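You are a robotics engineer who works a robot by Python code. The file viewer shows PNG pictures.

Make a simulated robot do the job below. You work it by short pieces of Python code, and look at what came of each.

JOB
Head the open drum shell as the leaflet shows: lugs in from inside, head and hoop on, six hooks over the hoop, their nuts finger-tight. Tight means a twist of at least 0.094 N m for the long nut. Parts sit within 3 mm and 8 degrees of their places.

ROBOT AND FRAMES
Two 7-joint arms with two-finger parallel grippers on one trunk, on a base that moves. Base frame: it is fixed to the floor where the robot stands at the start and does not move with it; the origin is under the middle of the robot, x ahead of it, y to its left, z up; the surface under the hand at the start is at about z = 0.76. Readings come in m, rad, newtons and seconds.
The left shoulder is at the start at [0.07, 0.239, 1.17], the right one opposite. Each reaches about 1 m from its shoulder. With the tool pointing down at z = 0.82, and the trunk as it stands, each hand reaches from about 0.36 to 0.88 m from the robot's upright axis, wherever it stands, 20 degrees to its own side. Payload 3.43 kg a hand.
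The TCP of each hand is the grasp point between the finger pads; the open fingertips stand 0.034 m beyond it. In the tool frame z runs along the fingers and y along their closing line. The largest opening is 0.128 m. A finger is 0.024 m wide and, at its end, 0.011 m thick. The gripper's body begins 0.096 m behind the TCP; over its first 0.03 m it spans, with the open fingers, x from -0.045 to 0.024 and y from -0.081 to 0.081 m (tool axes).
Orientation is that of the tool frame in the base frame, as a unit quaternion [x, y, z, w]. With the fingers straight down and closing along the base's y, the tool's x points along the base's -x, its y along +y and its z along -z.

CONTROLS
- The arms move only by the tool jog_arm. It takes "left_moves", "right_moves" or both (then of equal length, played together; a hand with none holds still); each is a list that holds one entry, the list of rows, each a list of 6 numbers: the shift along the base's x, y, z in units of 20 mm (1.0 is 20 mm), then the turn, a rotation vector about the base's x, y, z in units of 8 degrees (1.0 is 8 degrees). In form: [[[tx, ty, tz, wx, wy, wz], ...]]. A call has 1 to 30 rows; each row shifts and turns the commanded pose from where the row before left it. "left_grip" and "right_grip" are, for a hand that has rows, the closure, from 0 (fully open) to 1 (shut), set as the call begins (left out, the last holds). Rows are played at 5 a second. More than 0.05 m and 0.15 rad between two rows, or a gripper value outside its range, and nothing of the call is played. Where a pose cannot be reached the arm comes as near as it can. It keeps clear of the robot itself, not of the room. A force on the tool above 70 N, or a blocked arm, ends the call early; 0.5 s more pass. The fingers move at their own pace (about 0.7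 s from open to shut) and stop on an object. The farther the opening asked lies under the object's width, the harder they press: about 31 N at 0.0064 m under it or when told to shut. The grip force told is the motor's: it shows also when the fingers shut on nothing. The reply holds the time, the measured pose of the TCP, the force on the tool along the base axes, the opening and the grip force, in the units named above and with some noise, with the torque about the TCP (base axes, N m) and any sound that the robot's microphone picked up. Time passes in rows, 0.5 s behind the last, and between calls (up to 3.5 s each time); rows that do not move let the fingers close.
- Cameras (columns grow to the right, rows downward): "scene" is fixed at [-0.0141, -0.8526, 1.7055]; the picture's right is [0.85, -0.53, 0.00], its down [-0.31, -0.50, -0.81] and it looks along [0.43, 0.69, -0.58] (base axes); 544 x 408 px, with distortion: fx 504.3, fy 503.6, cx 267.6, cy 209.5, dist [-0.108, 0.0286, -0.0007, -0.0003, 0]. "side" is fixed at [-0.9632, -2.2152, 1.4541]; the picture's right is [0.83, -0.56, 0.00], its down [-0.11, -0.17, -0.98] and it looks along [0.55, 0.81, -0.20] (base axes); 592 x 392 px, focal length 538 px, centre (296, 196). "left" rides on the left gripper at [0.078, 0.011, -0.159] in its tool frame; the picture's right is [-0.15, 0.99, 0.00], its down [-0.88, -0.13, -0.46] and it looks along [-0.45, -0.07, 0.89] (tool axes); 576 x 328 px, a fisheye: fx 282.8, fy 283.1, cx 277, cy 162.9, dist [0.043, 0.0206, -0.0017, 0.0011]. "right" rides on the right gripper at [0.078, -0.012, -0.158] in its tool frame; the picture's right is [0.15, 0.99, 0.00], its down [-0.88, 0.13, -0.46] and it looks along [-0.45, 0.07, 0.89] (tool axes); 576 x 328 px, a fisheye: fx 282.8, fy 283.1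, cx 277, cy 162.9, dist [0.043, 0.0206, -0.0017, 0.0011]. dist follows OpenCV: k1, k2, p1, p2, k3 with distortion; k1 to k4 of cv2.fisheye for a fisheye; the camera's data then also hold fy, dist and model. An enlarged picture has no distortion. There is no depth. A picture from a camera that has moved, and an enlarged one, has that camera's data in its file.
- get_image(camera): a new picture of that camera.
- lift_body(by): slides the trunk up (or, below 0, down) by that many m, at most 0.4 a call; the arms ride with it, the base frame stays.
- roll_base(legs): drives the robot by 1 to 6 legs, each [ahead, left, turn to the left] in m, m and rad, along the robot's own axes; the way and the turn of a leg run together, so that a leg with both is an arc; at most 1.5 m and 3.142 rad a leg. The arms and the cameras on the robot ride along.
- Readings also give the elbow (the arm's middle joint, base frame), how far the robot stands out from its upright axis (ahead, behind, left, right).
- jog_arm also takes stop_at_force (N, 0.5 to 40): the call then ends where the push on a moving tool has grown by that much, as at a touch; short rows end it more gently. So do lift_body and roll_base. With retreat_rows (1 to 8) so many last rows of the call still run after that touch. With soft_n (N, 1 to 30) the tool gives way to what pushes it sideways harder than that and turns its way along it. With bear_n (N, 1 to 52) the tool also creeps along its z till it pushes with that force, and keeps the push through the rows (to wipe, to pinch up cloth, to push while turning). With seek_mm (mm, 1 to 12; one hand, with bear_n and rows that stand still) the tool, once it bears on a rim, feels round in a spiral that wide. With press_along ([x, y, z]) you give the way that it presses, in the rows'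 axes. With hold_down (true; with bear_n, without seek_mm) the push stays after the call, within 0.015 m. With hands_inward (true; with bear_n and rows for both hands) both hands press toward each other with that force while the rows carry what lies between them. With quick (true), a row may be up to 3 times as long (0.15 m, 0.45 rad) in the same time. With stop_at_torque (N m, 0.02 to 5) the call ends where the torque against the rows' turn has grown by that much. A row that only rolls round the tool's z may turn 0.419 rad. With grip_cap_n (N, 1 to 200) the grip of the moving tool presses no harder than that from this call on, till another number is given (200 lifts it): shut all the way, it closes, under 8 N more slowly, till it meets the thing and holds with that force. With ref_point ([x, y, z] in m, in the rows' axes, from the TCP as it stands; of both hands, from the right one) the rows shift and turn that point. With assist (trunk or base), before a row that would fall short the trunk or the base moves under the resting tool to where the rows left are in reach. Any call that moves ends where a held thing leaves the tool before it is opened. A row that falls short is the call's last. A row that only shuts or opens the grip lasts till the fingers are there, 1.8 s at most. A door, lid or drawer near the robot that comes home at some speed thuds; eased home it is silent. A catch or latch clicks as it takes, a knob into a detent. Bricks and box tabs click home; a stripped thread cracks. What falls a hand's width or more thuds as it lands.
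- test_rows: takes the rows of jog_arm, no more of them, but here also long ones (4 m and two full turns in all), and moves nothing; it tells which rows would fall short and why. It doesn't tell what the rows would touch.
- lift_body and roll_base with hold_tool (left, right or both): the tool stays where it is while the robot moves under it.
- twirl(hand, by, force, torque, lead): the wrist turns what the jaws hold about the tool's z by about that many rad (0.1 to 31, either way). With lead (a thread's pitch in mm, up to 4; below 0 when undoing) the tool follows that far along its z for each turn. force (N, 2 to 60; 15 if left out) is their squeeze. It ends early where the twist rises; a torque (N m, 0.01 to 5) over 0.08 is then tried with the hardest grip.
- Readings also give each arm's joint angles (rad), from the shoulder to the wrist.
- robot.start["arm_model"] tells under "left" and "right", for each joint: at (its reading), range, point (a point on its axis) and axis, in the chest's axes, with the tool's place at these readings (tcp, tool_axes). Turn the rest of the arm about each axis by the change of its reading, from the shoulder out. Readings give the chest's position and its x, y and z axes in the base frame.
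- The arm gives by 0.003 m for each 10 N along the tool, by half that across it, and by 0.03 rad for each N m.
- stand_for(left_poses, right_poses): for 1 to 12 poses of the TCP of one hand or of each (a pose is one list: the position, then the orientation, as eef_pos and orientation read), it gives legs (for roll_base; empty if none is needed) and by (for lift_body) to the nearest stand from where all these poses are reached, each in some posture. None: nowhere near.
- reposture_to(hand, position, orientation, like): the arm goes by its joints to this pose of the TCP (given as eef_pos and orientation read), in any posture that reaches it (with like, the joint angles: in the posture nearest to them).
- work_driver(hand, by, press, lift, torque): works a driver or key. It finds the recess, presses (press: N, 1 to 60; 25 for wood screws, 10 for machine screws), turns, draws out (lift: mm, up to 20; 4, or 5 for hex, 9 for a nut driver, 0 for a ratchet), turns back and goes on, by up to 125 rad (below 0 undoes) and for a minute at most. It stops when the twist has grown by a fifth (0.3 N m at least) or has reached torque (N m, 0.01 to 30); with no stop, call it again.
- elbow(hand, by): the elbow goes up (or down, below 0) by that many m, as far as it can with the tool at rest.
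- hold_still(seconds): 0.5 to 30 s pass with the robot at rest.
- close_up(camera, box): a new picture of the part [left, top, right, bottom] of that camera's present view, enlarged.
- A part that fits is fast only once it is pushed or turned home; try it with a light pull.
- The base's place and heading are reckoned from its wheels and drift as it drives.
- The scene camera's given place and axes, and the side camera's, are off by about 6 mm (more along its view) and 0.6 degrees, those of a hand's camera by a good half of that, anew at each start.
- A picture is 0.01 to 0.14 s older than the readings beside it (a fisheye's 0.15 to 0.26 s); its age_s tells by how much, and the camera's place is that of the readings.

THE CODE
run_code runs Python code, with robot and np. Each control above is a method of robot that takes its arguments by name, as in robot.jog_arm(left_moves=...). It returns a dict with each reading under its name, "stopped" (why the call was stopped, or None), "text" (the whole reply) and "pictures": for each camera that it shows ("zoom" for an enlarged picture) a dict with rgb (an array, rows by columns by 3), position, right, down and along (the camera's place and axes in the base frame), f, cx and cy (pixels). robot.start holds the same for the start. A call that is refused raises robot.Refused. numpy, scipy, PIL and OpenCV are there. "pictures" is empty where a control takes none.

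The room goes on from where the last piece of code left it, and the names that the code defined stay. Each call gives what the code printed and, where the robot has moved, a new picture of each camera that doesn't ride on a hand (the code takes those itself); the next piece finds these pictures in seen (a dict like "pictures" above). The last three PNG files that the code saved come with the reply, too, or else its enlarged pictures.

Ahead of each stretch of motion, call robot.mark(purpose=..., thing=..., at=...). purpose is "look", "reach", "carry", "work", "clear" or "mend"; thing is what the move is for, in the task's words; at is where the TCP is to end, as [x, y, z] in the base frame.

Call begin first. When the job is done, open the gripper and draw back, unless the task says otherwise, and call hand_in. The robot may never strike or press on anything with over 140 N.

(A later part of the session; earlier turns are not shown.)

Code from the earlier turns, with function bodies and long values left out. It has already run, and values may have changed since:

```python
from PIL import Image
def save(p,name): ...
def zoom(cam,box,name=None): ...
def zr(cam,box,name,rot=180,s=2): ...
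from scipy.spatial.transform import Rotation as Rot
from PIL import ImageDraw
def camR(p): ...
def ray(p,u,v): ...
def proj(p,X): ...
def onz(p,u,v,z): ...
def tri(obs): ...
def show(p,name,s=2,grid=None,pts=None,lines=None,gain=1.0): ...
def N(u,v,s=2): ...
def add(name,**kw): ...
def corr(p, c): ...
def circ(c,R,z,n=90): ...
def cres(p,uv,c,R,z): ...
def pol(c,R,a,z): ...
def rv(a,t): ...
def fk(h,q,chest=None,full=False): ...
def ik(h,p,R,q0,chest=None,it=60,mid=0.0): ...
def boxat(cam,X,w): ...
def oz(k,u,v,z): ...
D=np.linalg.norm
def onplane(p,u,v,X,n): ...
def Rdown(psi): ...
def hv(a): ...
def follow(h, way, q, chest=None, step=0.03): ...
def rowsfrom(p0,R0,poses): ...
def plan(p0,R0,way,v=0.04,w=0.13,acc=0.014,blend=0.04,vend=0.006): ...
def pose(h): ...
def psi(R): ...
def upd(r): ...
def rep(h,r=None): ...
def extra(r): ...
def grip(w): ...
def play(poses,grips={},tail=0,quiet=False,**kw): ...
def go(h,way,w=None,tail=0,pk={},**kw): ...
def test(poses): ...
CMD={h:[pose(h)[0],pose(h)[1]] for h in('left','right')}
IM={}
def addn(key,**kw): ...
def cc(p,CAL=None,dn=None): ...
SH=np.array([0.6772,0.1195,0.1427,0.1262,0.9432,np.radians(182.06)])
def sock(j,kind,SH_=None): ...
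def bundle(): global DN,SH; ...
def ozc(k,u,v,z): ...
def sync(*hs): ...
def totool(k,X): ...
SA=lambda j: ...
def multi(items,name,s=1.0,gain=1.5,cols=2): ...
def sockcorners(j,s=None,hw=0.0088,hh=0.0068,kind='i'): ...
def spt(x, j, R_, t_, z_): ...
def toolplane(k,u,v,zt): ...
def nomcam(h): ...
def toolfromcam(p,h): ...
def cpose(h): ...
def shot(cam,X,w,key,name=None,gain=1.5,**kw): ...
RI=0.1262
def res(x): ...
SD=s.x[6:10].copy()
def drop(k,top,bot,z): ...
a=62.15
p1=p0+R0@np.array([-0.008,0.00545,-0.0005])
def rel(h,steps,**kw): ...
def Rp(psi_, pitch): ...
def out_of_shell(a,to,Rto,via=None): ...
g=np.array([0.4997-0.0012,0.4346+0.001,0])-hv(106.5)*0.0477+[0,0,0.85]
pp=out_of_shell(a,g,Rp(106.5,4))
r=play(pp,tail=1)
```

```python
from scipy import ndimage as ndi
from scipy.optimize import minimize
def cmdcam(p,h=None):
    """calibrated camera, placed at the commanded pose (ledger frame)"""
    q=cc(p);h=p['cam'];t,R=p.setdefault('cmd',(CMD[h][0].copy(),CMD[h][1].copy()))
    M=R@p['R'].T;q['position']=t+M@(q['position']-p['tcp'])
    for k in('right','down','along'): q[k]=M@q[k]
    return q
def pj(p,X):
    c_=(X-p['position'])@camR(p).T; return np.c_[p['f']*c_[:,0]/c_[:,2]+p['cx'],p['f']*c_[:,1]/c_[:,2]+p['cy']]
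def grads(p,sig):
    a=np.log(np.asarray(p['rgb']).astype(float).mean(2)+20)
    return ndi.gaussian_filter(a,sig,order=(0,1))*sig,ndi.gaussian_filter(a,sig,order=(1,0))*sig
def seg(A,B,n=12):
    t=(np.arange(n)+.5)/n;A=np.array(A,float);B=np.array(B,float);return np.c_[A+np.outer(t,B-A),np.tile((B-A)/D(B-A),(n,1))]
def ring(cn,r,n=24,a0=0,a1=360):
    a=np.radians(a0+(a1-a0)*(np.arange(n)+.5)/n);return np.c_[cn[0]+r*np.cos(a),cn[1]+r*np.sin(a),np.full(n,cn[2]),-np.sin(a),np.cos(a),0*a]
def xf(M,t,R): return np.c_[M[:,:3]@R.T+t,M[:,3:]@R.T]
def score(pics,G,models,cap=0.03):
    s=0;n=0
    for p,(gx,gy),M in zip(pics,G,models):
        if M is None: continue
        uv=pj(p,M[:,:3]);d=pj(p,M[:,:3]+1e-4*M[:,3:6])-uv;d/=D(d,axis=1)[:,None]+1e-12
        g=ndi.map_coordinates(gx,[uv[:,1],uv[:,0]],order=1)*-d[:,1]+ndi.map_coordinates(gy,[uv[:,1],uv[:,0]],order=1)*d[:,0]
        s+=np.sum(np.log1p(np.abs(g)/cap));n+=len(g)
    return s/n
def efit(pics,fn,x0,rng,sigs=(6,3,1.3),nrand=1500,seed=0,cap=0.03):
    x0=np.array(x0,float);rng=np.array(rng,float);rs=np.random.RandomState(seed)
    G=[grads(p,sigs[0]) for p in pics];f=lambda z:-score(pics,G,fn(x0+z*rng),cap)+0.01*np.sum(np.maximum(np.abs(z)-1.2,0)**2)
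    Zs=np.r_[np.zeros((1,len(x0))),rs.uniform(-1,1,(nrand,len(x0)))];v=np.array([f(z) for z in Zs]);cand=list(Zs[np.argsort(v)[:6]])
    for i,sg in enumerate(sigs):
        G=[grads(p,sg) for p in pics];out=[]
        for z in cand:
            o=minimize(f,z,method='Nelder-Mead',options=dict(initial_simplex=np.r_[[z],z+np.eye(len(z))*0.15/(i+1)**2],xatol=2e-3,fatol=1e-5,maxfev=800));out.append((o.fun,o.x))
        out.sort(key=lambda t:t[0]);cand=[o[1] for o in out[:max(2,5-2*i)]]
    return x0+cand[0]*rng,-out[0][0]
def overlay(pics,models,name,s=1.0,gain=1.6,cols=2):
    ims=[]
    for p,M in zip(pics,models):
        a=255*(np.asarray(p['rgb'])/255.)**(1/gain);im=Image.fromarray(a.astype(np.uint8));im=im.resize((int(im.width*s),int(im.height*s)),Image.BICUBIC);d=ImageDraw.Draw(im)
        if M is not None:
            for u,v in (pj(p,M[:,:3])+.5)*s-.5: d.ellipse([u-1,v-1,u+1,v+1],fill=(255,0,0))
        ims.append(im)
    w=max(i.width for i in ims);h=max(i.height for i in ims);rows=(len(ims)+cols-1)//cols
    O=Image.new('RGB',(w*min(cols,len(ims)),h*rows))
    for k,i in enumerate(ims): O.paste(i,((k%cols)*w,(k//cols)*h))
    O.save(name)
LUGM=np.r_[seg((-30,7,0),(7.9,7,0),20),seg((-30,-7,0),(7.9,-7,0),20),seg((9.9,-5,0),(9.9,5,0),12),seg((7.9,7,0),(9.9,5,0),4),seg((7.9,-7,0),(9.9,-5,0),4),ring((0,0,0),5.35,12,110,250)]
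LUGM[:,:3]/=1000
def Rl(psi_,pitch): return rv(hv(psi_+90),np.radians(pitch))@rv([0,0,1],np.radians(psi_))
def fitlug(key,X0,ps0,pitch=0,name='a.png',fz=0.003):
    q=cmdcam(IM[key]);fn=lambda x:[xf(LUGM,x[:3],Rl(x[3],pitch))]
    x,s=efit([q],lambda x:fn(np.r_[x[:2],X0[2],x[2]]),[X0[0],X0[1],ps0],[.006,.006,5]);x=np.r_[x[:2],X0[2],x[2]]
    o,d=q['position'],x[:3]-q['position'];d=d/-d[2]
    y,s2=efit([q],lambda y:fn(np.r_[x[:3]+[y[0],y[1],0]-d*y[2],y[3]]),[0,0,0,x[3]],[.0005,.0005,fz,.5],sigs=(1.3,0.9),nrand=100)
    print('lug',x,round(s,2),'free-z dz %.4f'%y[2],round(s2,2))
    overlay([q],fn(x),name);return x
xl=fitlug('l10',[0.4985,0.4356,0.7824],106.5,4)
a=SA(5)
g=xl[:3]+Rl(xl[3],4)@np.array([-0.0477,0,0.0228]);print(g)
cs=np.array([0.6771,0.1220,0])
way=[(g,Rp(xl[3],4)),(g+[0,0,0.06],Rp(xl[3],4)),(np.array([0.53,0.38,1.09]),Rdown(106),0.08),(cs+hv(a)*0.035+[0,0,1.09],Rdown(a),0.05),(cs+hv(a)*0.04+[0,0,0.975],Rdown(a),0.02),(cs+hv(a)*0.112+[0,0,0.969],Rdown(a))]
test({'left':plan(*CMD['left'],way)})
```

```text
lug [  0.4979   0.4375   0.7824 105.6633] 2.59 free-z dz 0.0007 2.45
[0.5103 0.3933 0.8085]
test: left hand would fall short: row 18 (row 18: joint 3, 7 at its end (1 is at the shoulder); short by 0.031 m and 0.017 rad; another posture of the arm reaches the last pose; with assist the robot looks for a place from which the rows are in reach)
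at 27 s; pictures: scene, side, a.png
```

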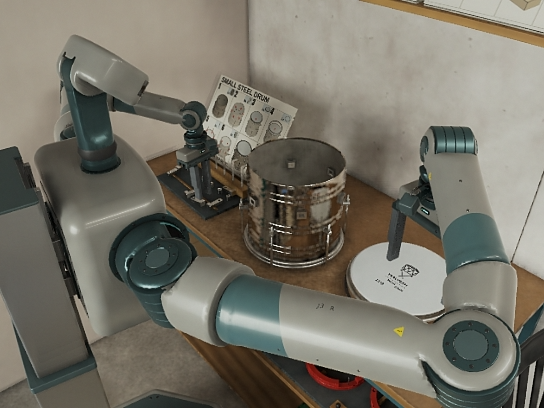

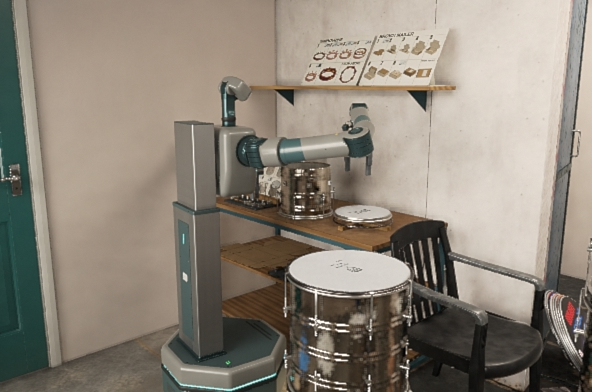

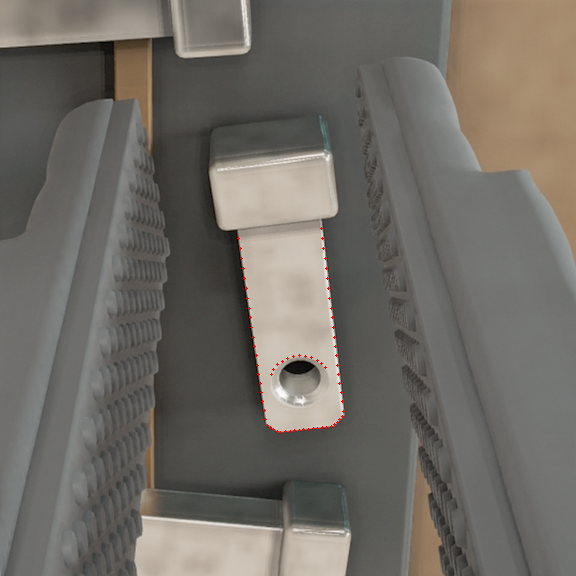

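```python
def grasp_lug(xl,pitch,zt=0.0228,xoff=0.0477):
    g=xl[:3]+Rl(xl[3],pitch)@np.array([-xoff,0,zt]);R=Rp(xl[3],pitch)
    go('left',[(g,R)],pk=dict(v=0.02,acc=0.01))
    r=play({'left':[(g,R)]},{'left':1.0});return r
def into_shell(j,zt,a=None,via=(0.53,0.38,1.09)):
    a=SA(j) if a is None else a;p0,R0=CMD['left'];a0_=psi(R0)
    if a0_>120: a0_-=360
    z=SZ+zt+0.005
    way=[(p0+[0,0,0.06],R0),(np.array(via),Rdown(a0_+(a-a0_)*0.45),0.08),(cs+hv(a)*0.035+[0,0,1.09],Rdown(a),0.05),(cs+hv(a)*0.04+[0,0,z+0.006],Rdown(a),0.02),(cs+hv(a)*0.0575+[0,0,z],Rdown(a))]
    return {'left':plan(*CMD['left'],way)}
SZ=0.9412
robot.mark(purpose='reach',thing='second lug',at=[0.5103,0.3933,0.811])
r=grasp_lug(xl,4,zt=0.0253)
if 0.017<r['left_gripper_width']<0.021:
    pp=into_shell(3,0.0253)
    if 'every row' in test(pp):
        robot.mark(purpose='carry',thing='second lug',at=list(pp['left'][-1][0]))
        r=play(pp,tail=2)
        p=shot('left',sock(3,0.11),90,'m0','a.png');save(p['raw'],'b.png')
```

```text
left t 28.0 p [0.5091 0.3937 0.8112] psi 106.1 z [ 0.018 -0.066 -0.998] F [1.0, -0.1, -0.8] T [0.01, 0.0, 0.01] w 0.0291 0.1 stop None
   err mm [-1.1  0.3  0.2] rot deg [0.06 0.08 0.43] rows 4
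  >> left joints allow a turn about the tool's z of: [5.585, -0.349]
left t 28.5 p [0.5086 0.3936 0.811 ] psi 106.1 z [ 0.016 -0.065 -0.998] F [-1.9, 1.0, 0.4] T [-0.01, 0.0, 0.02] w 0.019 30.9 stop None
   err mm [-1.6  0.2  0. ] rot deg [0.13 0.17 0.43] rows 1
  >> left joints allow a turn about the tool's z of: [5.585, -0.349]
test: every row is in reach
left t 33.8 p [0.7345 0.1234 0.9723] psi 2.4 z [-0.004 -0.002 -1.   ] F [-0.1, 0.7, -0.2] T [-0.03, 0.0, 0.04] w 0.019 30.5 stop None
   err mm [-0.1 -0.7  0.8] rot deg [-0.12  0.23  0.27] rows 23
  >> left joints allow a turn about the tool's z of: [4.014, -1.92]
at 34 s; pictures: scene, side, a.png, b.png
```

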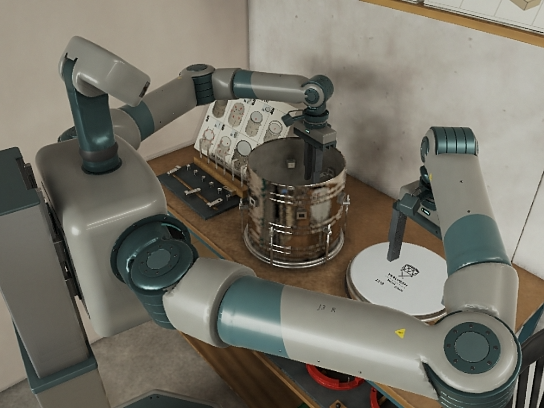

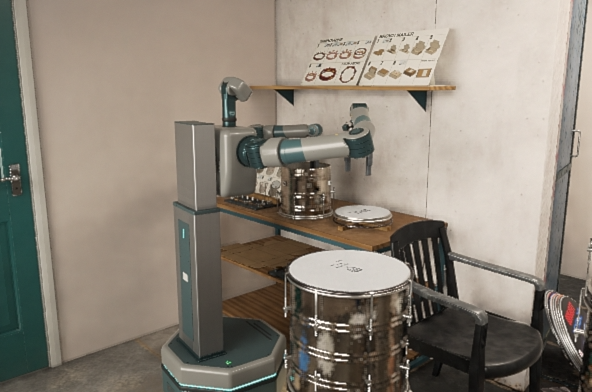

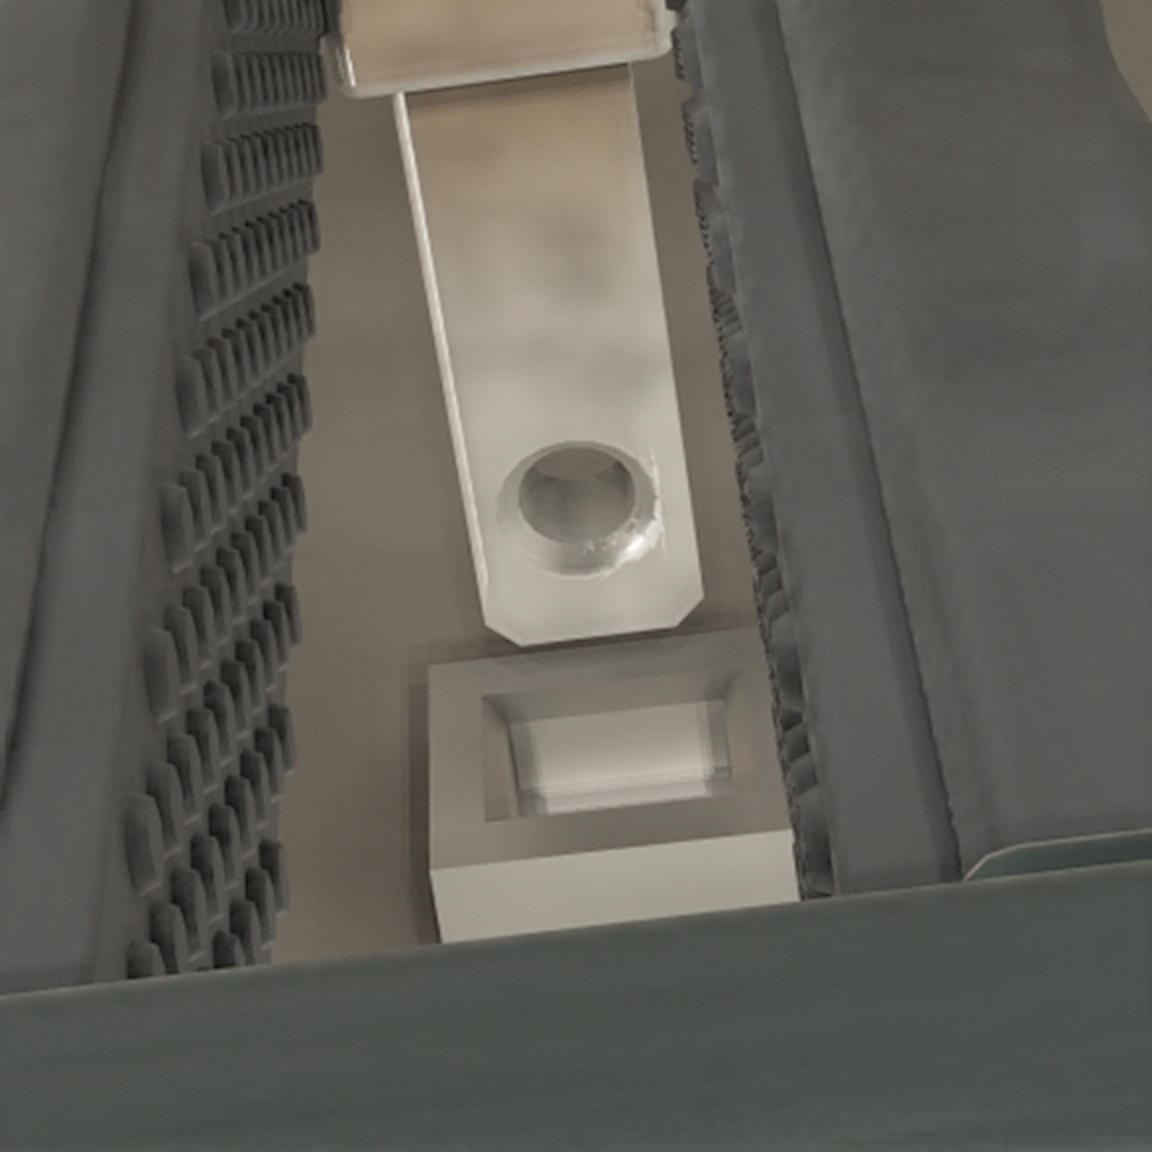

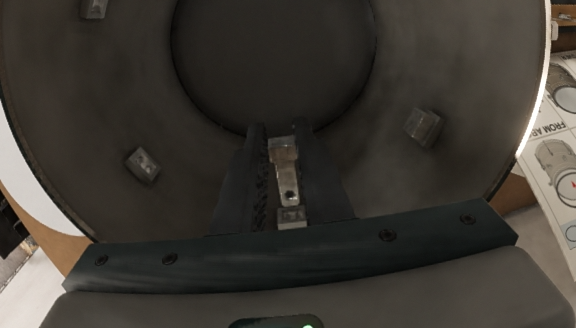

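```python
def rect(hw,hh,R_,which='tblr',n=12):
    o=[]
    if 't' in which:o.append(seg((R_,-hw,hh),(R_,hw,hh),n))
    if 'b' in which:o.append(seg((R_,-hw,-hh),(R_,hw,-hh),n))
    if 'l' in which:o.append(seg((R_,-hw,-hh),(R_,-hw,hh),n*2//3))
    if 'r' in which:o.append(seg((R_,hw,-hh),(R_,hw,hh),n*2//3))
    return np.concatenate(o)
def topface(): return np.r_[seg((RI,-SD[2],SD[3]),(RI+0.004,-SD[2],SD[3]),5),seg((RI,SD[2],SD[3]),(RI+0.004,SD[2],SD[3]),5)]
M_FREE=np.r_[rect(SD[0],SD[1],RI),rect(SD[2],SD[3],RI),topface()]
M_TGT=np.r_[rect(SD[0],SD[1],RI),rect(SD[2],SD[3],RI,'tbl')]
M_FULL=np.r_[rect(SD[2],SD[3],RI,'t',20),topface(),seg((RI,-SD[2],0),(RI,-SD[2],SD[3]),5),seg((RI,SD[2],0),(RI,SD[2],SD[3]),5)]
DONE={4}
def shellT(x,j): return x[:3],Rot.from_rotvec([x[4],x[5],0]).as_matrix()@rv([0,0,1],x[3]+j*np.pi/3)
def measure_insert(j,zt,tag):
    js=[j,(j-1)%6,(j+1)%6,(j-2)%6]
    pics=[cmdcam(shot('left',sock(k,'i'),60,tag+str(k))) for k in js]
    Ms=[M_TGT]+[M_FULL if k in DONE else M_FREE for k in js[1:]]
    fn=lambda x:[xf(M,*shellT(x,k)) for M,k in zip(Ms,js)]
    x0=np.r_[cs[:2],SZ,SH[5],0,0]
    x,s=efit(pics,lambda y:fn(np.r_[y,0,0]),x0[:4],[.003,.003,.002,.008],sigs=(9,4,2),nrand=800,cap=0.01)
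    x,s=efit(pics,fn,np.r_[x,0,0],[.0007,.0007,.0007,.003,.004,.004],sigs=(3,1.5),nrand=300,cap=0.01)
    t,R=CMD['left'];q=cmdcam(shot('left',t+R@[-0.04,0,zt],80,tag+'L'))
    F=np.diag([-1.,1,-1])
    fl=lambda y:[xf(LUGM,t+R@np.array([y[0],y[1],y[3]]),R@F@Rl(y[2],0))]
    y,s2=efit([q],lambda y:fl(np.r_[y,zt]),[-0.0477,0,0],[.004,.002,2],nrand=500);y=np.r_[y,zt]
    o=R.T@(q['position']-t);d=np.array([y[0],y[1],zt])-o;d/=d[2]
    w,s3=efit([q],lambda w:fl(y+[w[0]+d[0]*w[3],w[1]+d[1]*w[3],w[2],w[3]]),[0,0,0,0],[.0004,.0004,.4,.003],sigs=(1.5,1.0),nrand=100)
    overlay(pics+[q],fn(x)+fl(y),'a.png',s=0.7,cols=3)
    tj,Rj=shellT(x,j);Xs=R.T@(tj+Rj@[RI,0,0]-t);ax=R.T@Rj[:,0]
    print('shell',x[:3],np.degrees(x[3:]),round(s,2));print('lug in tool',y[[0,1,3]]*1000,'yaw',round(y[2],2),round(s2,2),'free dz mm %.1f'%(w[3]*1000))
    print('socket in tool',Xs*1000,'axis',ax)
    return dict(x=x,y=y,Xs=Xs,ax=ax,dz=w[3])
mi=measure_insert(3,0.0253,'m')
```

```text
shell [0.6774 0.1228 0.9414] [181.7814   0.1954  -0.2564] 2.25
lug in tool [-47.4977   0.0813  25.3   ] yaw 0.08 1.91 free dz mm 2.2
socket in tool [-69.005    0.0451  29.4774] axis [-1.     -0.0063 -0.0046]
at 34 s; pictures: a.png
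```

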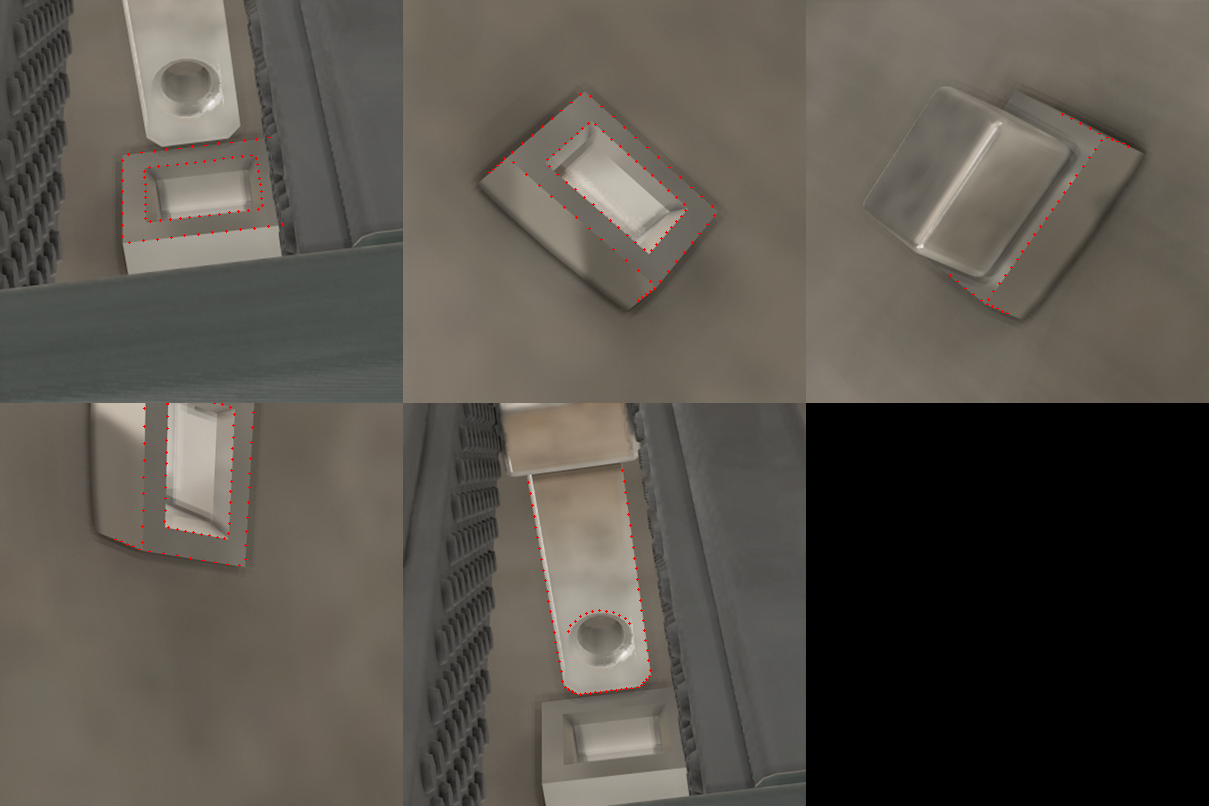

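```python
def push_lug(mi,dz=None,over=0.0012,force=5):
    t,R=CMD['left'];y,Xs,ax=mi['y'],mi['Xs'],mi['ax']
    a=psi(R)+np.degrees(np.arctan2(ax[1],-ax[0]))-y[2]
    dz=(Xs[2]+0.0005-(y[3]+0.005)) if dz is None else dz
    tip=np.array([y[0]-0.0099,y[1]+0.0099*np.radians(y[2])])
    Rn=Rdown(a); S_=t+R@Xs; u=hv(a+y[2])
    pe=S_-Rn@np.array([tip[0],tip[1],0]);pe[2]=t[2]-dz      # TCP with the tip at the socket's face
    gap=(pe-t)@u
    ss=[s for s in(-0.009,-0.005,-0.002) if s>-gap+0.002]+[0.001,0.004,0.008,0.013,0.018,0.023,0.028,0.033,0.038,0.041,0.043,0.0432+over,0.0432+over]
    r=play({'left':[(pe+u*s,Rn) for s in ss]},stop_at_force=force)
    dep=(pose('left')[0]-pe)@u;print('depth mm %.1f'%(dep*1000),r.get('left_mean force'));return dep,a
robot.mark(purpose='carry',thing='second lug',at=list(CMD['left'][0]+hv(2)*0.054))
dep,a=push_lug(mi,dz=-0.0005)
p=shot('left',sock(3,0.12),70,'l9');multi([(p,)],'a.png')
```

```text
left t 35.7 p [0.7477 0.125  0.9734] psi 2.1 z [-0.006 -0.002 -1.   ] F [0.9, -0.4, -0.4] T [0.01, 0.0, 0.02] w 0.019 31.2 stop stopped in row 7 (left hand): the force on the tool changed by as much as was asked; the commanded pose now lies on the row's line, as far along as the tool got
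   err mm [-42.8  -1.4   1.4] rot deg [-0.12  0.34  0.36] rows 16
  >> left joints allow a turn about the tool's z of: [3.84, -1.92] | stopped in row 7 (left hand): the force on the tool changed by as much as was asked; the commanded pose now lies on the row's line, as far along as the tool got
depth mm 1.6 None
at 36 s; pictures: scene, side, _t.png, a.png
```

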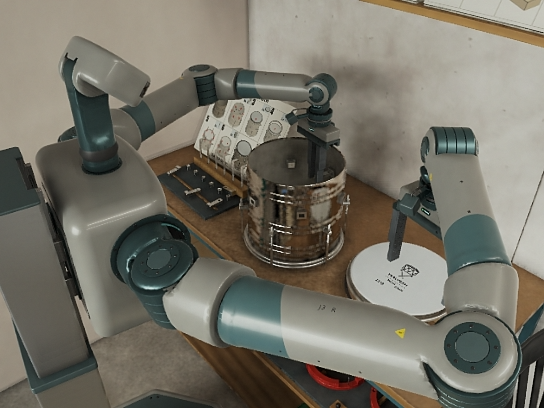

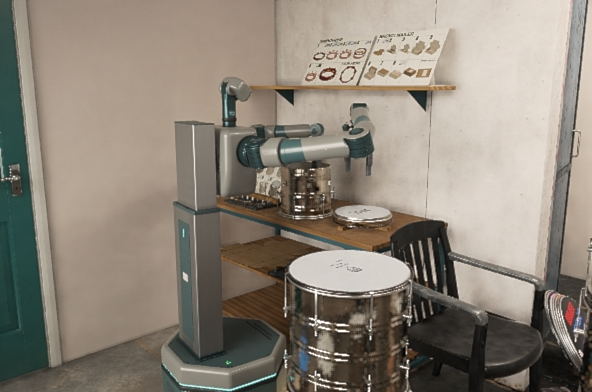

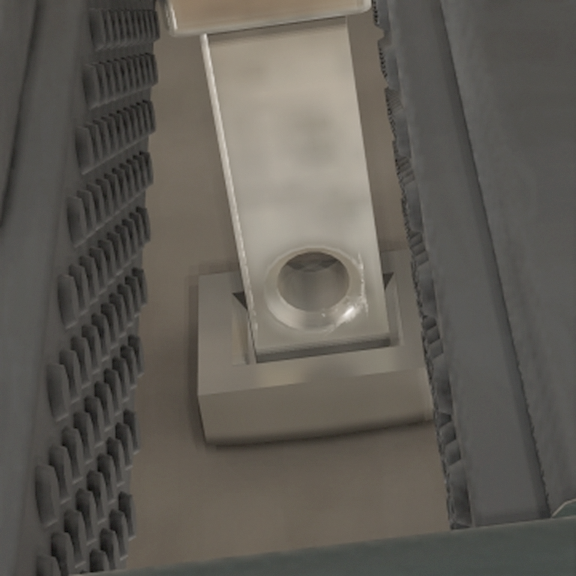

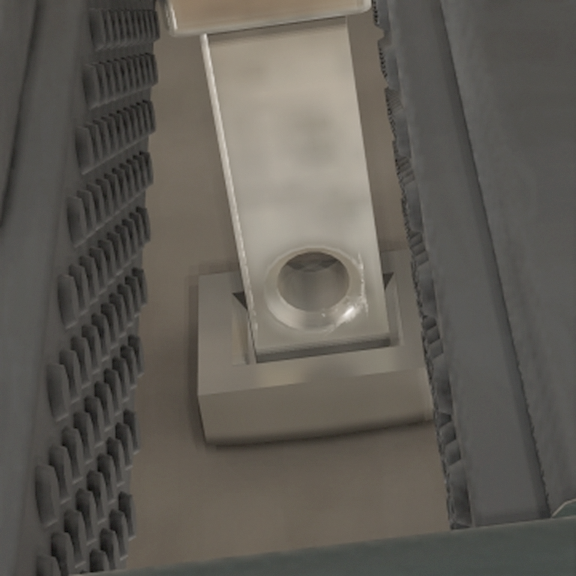

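```python
def multi(items,name,s=1.0,gain=1.6,cols=2): overlay([it if isinstance(it,dict) else it[0] for it in items],[None]*len(items),name,s,gain,cols)
print(CMD['left'][0],cpose('left')[0],IM['m3']['tcp'])
p=shot('left',sock(3,0.122),48,'n0','b.png',gain=1.8)
p=shot('scene',sock(3,0.112),36,'n1','c.png',gain=1.8)
M_TGT0=M_TGT;M_TGT=np.r_[rect(SD[2],SD[3],RI,'tl'),rect(SD[0],SD[1],RI,'tl'),topface()[:5]]
LUGM0=LUGM;LUGM=LUGM0[np.r_[0:18,20:38,60:72]]
mi2=measure_insert(3,0.0253,'n');M_TGT=M_TGT0;LUGM=LUGM0
```

```text
[0.7477 0.125  0.9734] [0.7478 0.1254 0.9733] [0.7342 0.1227 0.9714]
shell [0.676  0.1217 0.9431] [182.172   -0.0221   0.26  ] 1.94
lug in tool [-48.3694   0.1502  25.3   ] yaw 0.29 1.9 free dz mm -0.4
socket in tool [-54.628   -0.4617  30.5386] axis [-1.      0.0019 -0.0015]
at 36 s; pictures: b.png, c.png, a.png
```

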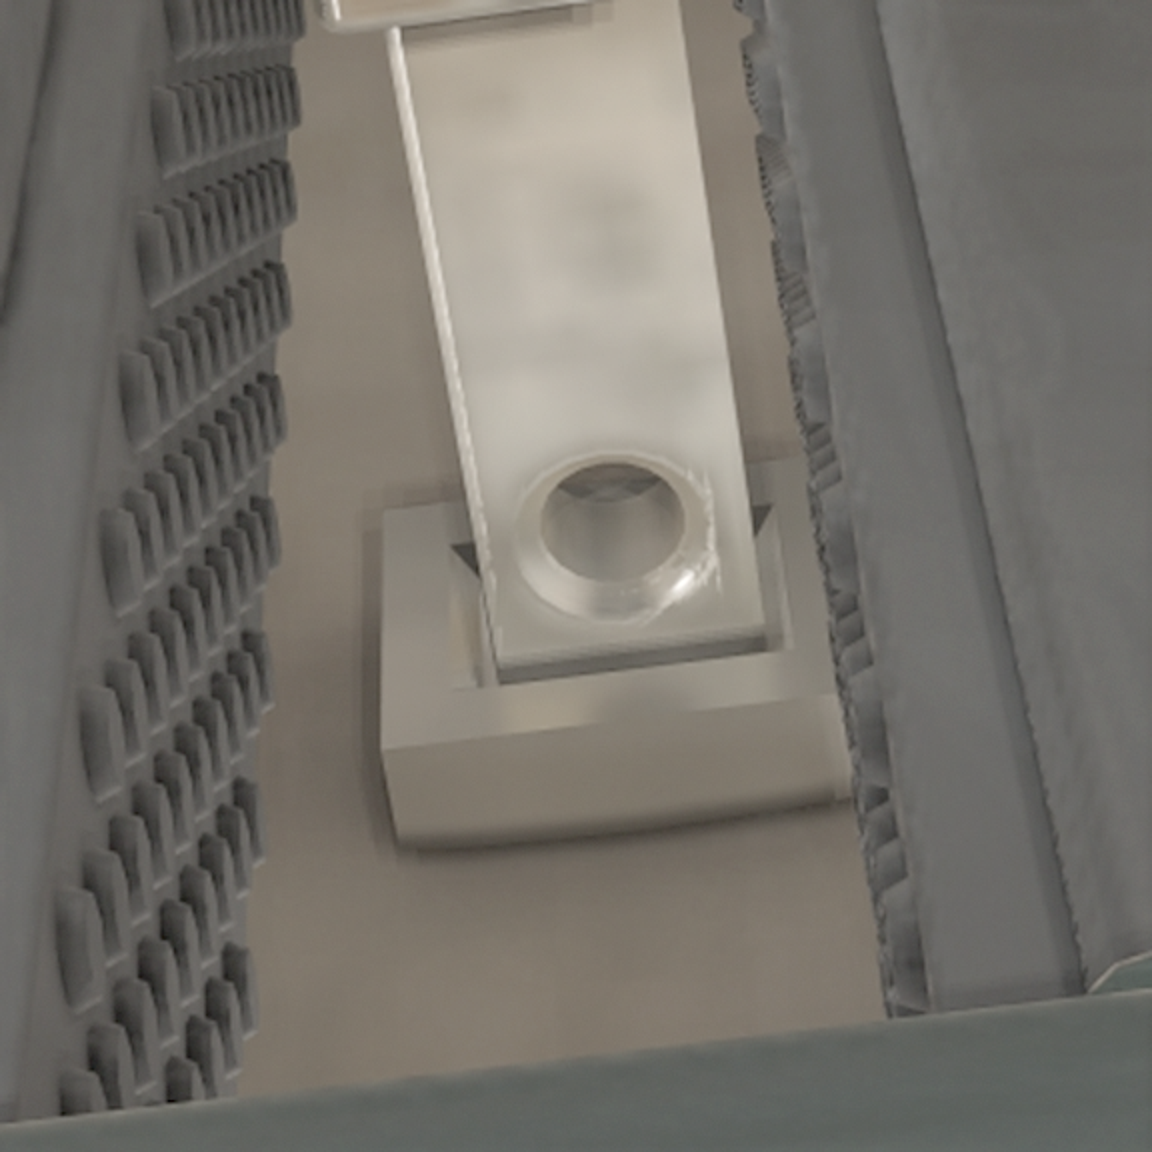

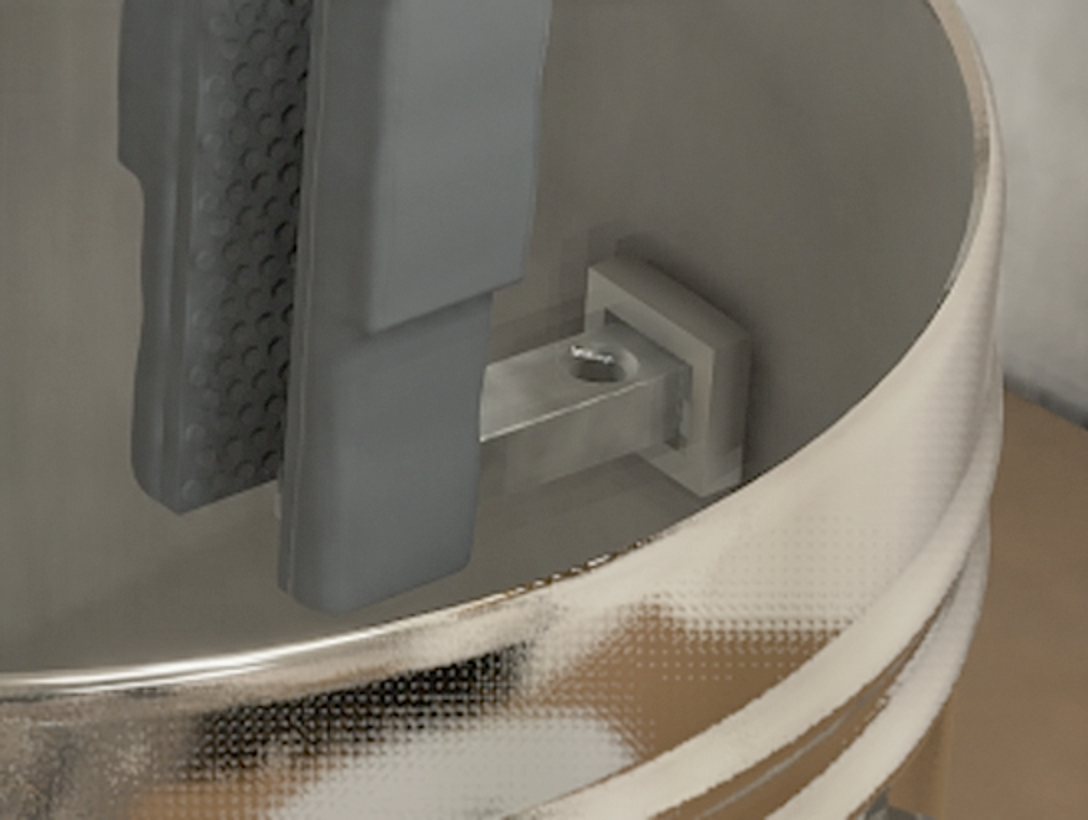

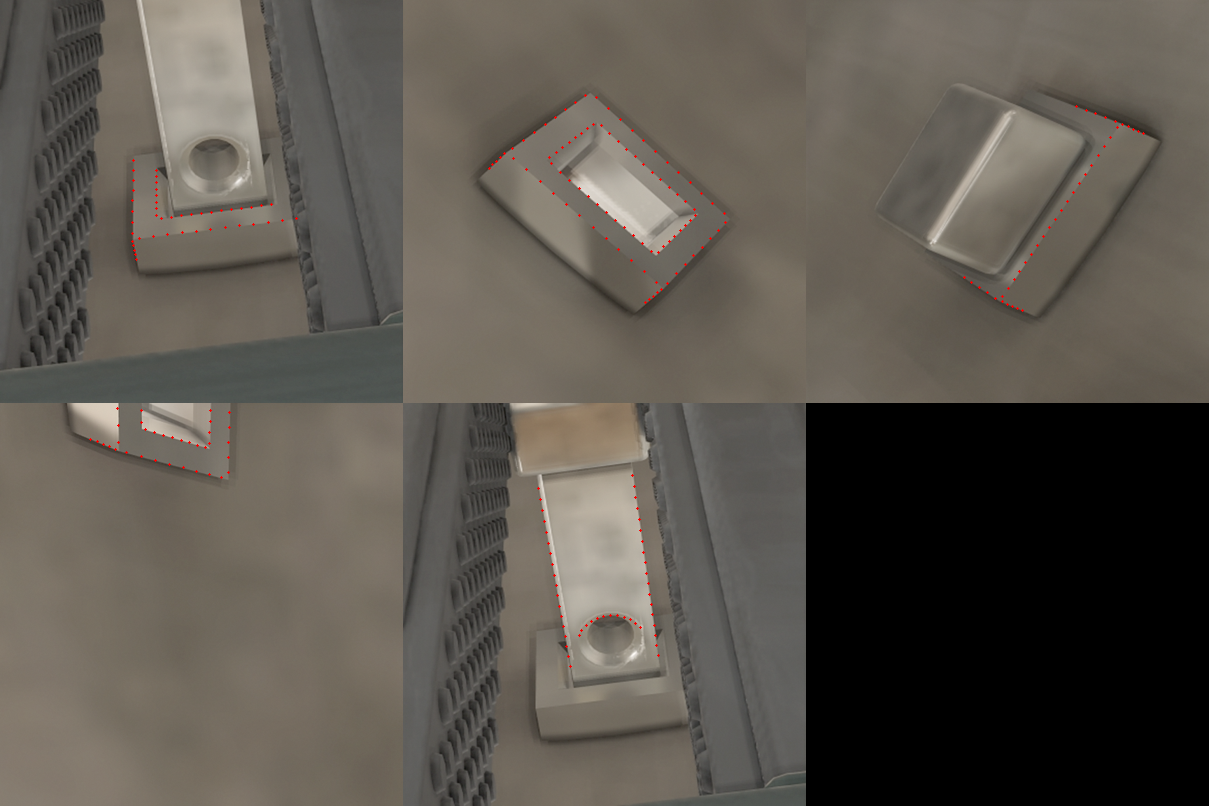

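```python
import re
def play(poses,grips={},tail=0,quiet=False,**kw):
    n=max(len(x) for x in poses.values())+tail
    rows={};full={}
    for h,x in poses.items():
        x=list(x)+[x[-1]]*(n-len(x)); rows[h]=rowsfrom(*CMD[h],x); full[h]=[tuple(CMD[h])]+x
    first=True
    for i in range(0,n,30):
        a_={h+'_moves':[rows[h][i:i+30]] for h in rows}
        if first: a_.update({h+'_grip':g for h,g in grips.items()})
        r=upd(robot.jog_arm(**a_,**kw)); first=False
        if r['stopped']: break
    for h,x in poses.items():
        if r['stopped'] and "lies on the row's line" in r['stopped']:
            k=int(re.search(r'row (\d+)',r['stopped']).group(1))+i;pm,Rm=pose(h);best=None
            for m in range(max(1,k-4),k+1):
                (A,RA),(B,RB)=full[h][m-1],full[h][m];A=np.array(A);B=np.array(B);w=Rot.from_matrix(RB@RA.T).as_rotvec()
                v=np.r_[B-A,0.05*w];e=np.r_[pm-A,0.05*Rot.from_matrix(Rm@RA.T).as_rotvec()]
                t=np.clip(e@v/(v@v+1e-12),0,1);d_=D(e-t*v)
                if best is None or d_<best[0]: best=(d_,A+t*(B-A),Rot.from_rotvec(w*t).as_matrix()@RA)
            CMD[h]=[best[1],best[2]]
        elif r['stopped'] or any(k in kw for k in('bear_n','soft_n','ref_point')): CMD[h]=list(pose(h))
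        else: CMD[h]=[np.array(x[-1][0]),x[-1][1]]
        if not quiet:
            R_=pose(h)[1];print(h[0],'t',r['clock'],'p',pose(h)[0],'psi %.1f'%psi(R_),'F',r.get(h+'_mean force',r[h+'_ft_force']),'T',r[h+'_ft_torque'],'w',r[h+'_gripper_width'],r[h+'_gripper_force'],'err',((pose(h)[0]-x[-1][0])*1000).round(1),np.degrees(Rot.from_matrix(R_@x[-1][1].T).as_rotvec()).round(1),'rows',n)
    if not quiet: extra(r)
    return r
def extra(r):
    ks=[l[:230] for l in r['text'].split('\n') if not any(l.startswith(x) for x in('clock','left_','right_','trunk travel','robot x','stands out','chest','left joints allow','right joints allow'))]
    if ks: print('  >>',' | '.join(ks))
CMD['left']=[np.array([0.7477,0.1248,0.9720]),Rdown(a)]
pin=CMD['left'][0].copy()
r=rel('left',[hv(a)*s for s in(0.002,0.005,0.009,0.014,0.019,0.024,0.029,0.034,0.038,0.040,0.0416,0.0416)],stop_at_force=6)
print((pose('left')[0]-pin)@hv(a))
p=shot('left',sock(3,0.12),70,'l9');multi([(p,)],'a.png')
```

```text
l t 38.4 p [0.7878 0.1265 0.9726] psi 2.1 F [-3.7, 0.3, 0.1] T [0.0, 0.07, -0.03] w 0.019 31.1 err [-1.5  0.5  0.6] [-0.   0.3  0.4] rows 12
0.04013277888129872
at 38 s; pictures: scene, side, a.png
```

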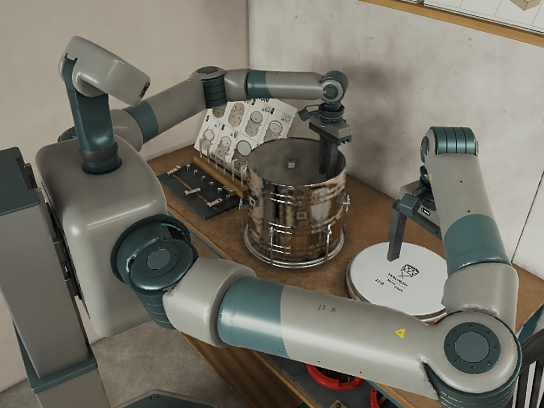

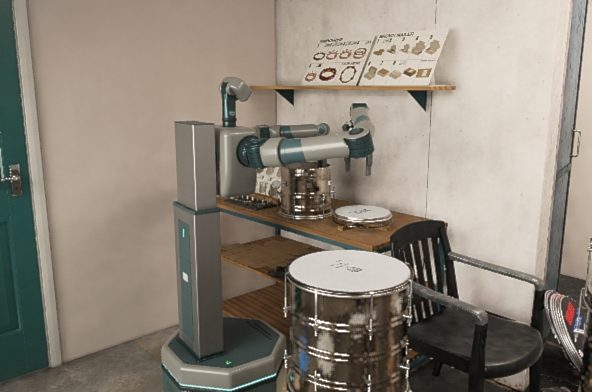

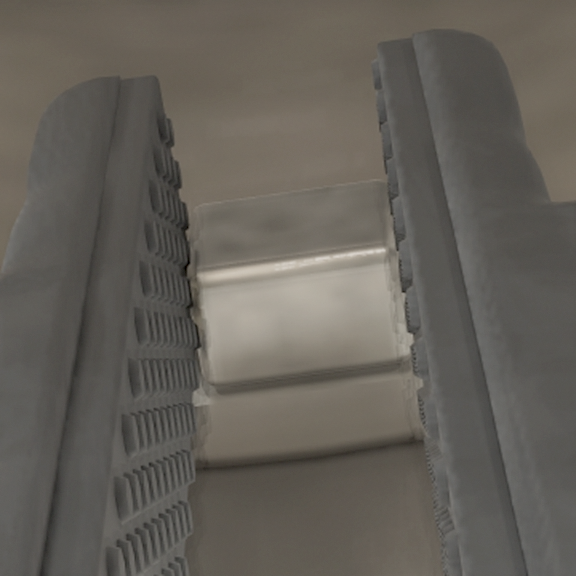

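```python
DONE.add(3)
def release_and_next(a,X,ps,pitch=0,name='next lug',prev='lug',via=None):
    robot.mark(purpose='clear',thing=prev,at=list(CMD['left'][0]))
    play({'left':[tuple(CMD['left'])]},{'left':grip(0.029)},quiet=True)
    g=np.array([X[0],X[1],0])-hv(ps)*0.0477+[0,0,0.85]
    if via is None: via=[(np.array([0.56,0.33,1.088]),Rdown(a+(ps-a)*0.6),0.07)]
    pp=out_of_shell(a,g,Rp(ps,pitch),via)
    assert 'every row' in test(pp)
    robot.mark(purpose='reach',thing=name,at=list(g))
    r=play(pp,tail=1)
    shot('left',np.array(X)-hv(ps)*0.015,110,'hov')
    return fitlug('hov',X,ps,pitch)
xl=release_and_next(a,[0.5295,0.4738,0.7852],2.3,name='third lug',prev='second lug')
```

```text
test: every row is in reach
l t 44.3 p [0.4823 0.4713 0.8501] psi 2.4 F [-0.1, 1.1, 0.0] T [-0.02, 0.01, -0.01] w 0.029 0.1 err [ 0.5 -0.6  0.1] [-0.1 -0.   0.1] rows 21
lug [0.5291 0.4742 0.7852 2.3054] 2.39 free-z dz 0.0019 2.32
at 44 s; pictures: scene, side, a.png
```

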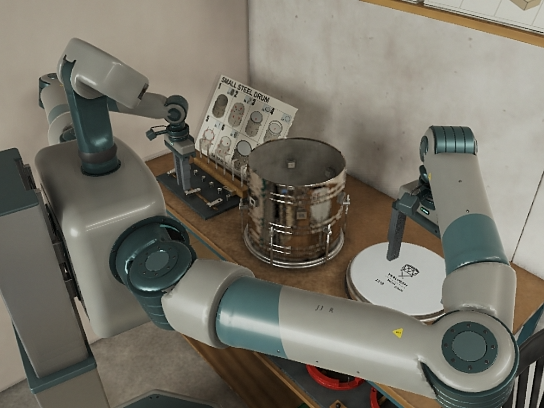

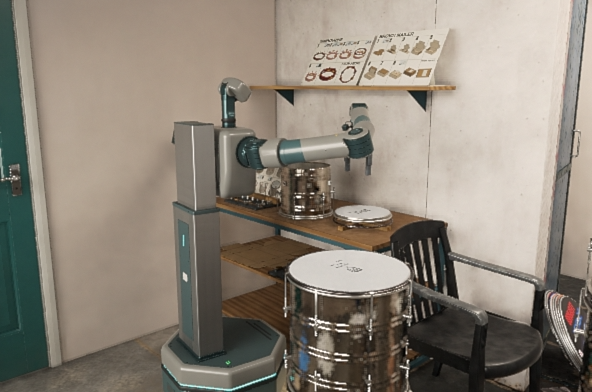

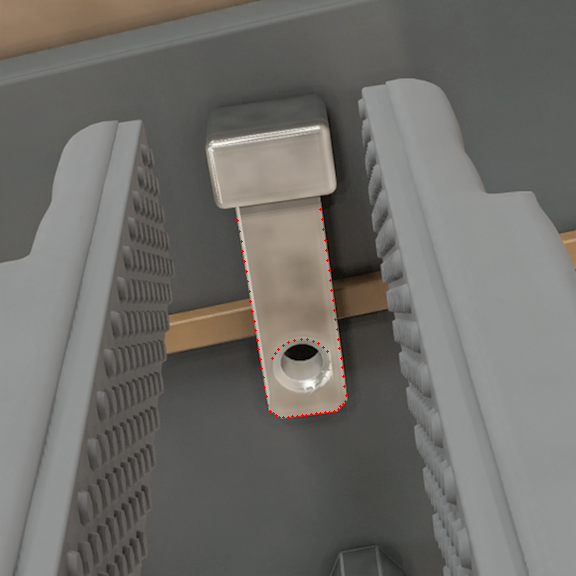

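```python
def take_and_bring(xl,j,pitch=0,zt=0.0228,name='lug',a=None,via=(0.53,0.38,1.09),a_from=None):
    robot.mark(purpose='reach',thing=name,at=list(xl[:3]))
    r=grasp_lug(xl,pitch,zt=zt)
    assert 0.017<r['left_gripper_width']<0.021
    pp=into_shell(j,zt,a,via)
    assert 'every row' in test(pp)
    robot.mark(purpose='carry',thing=name,at=list(pp['left'][-1][0]))
    play(pp,tail=2)
    return measure_insert(j,zt,'m')
cs=np.array([0.6772,0.1224,0])
mi=take_and_bring(xl,2,name='third lug')
```

```text
l t 45.8 p [0.4808 0.4711 0.8091] psi 2.4 F [0.6, -2.0, -1.1] T [-0.01, 0.0, 0.0] w 0.029 0.0 err [-0.6 -1.2  1.1] [0.  0.  0.1] rows 4
l t 46.3 p [0.4813 0.4709 0.8087] psi 2.5 F [0.29, 0.09, -0.04] T [-0.01, 0.02, -0.01] w 0.0191 31.3 err [-0.1 -1.4  0.7] [-0.   0.1  0.2] rows 1
test: every row is in reach
l t 51.8 p [0.7067 0.0741 0.9691] psi -57.4 F [0.06, -0.31, -0.63] T [0.03, -0.02, 0.0] w 0.0191 30.9 err [-1.1  0.4  0.1] [0.1 0.2 0.5] rows 23
shell [0.6772 0.1227 0.9417] [181.7077  -0.0019  -0.2642] 2.22
lug in tool [-47.3348   0.3556  22.8   ] yaw 0.58 1.7 free dz mm -0.4
socket in tool [-68.4133  -0.7755  26.9821] axis [-1.     -0.0076 -0.0025]
at 52 s; pictures: scene, side, a.png
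```

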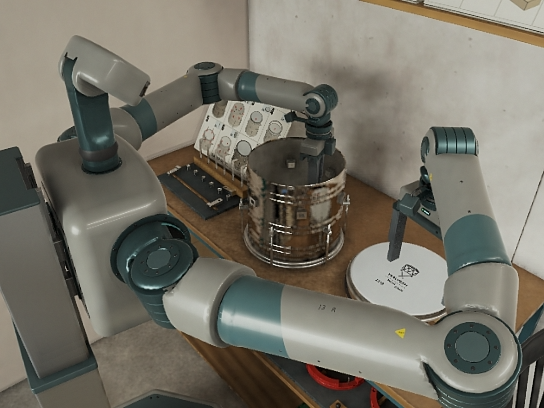

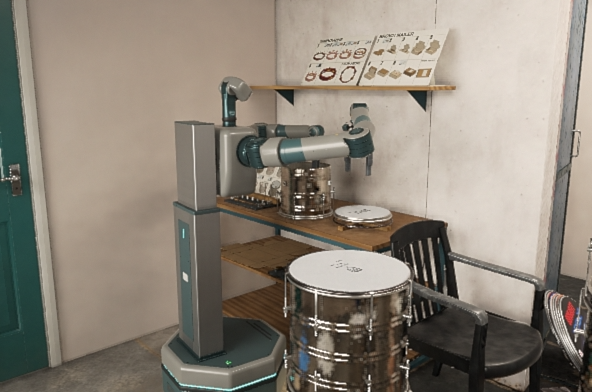

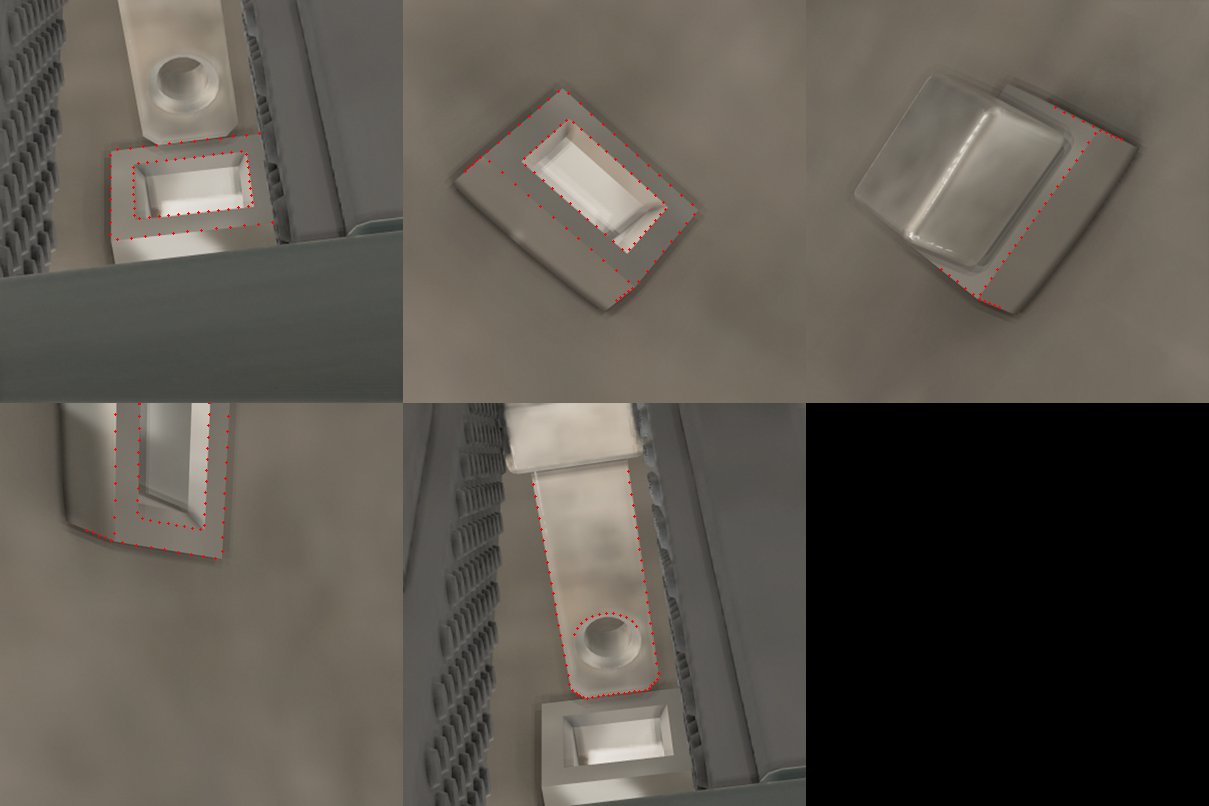

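```python
def push_lug(mi,dz=None,over=0.0012,force=7):
    t,R=CMD['left'];y,Xs,ax=mi['y'],mi['Xs'],mi['ax']
    a=psi(R)+np.degrees(np.arctan2(ax[1],-ax[0]))-y[2]
    dz=(Xs[2]+0.0005-(y[3]+0.005)) if dz is None else dz
    tip=np.array([y[0]-0.0099,y[1]+0.0099*np.radians(y[2])])
    Rn=Rdown(a); S_=t+R@Xs; u=hv(a+y[2])
    pe=S_-Rn@np.array([tip[0],tip[1],0]);pe[2]=t[2]-dz
    gap=(pe-t)@u
    ss=[s for s in(-0.008,-0.005) if s>-gap+0.002]+[-0.002,0.0,0.002,0.004,0.008,0.013,0.018,0.023,0.028,0.033,0.038,0.041,0.043,0.0432+over,0.0432+over]
    robot.mark(purpose='carry',thing='lug',at=list(pe+u*0.0432))
    r=play({'left':[(pe+u*s,Rn) for s in ss]},stop_at_force=force)
    dep=(pose('left')[0]-pe)@u;print('depth mm %.1f'%(dep*1000))
    t,R=CMD['left'];multi([shot('left',t+R@[-0.015,0,0.022],70,'l9')],'b.png')
    return dep,a
dep,a=push_lug(mi)
```

```text
l t 55.4 p [0.7355 0.0265 0.9697] psi -58.5 F [-0.7, 1.6, -1.2] T [0.02, 0.04, 0.01] w 0.0191 30.7 err [-1.4  0.1  0.4] [0.2 0.1 0.4] rows 17
depth mm 43.5
at 55 s; pictures: scene, side, b.png
```

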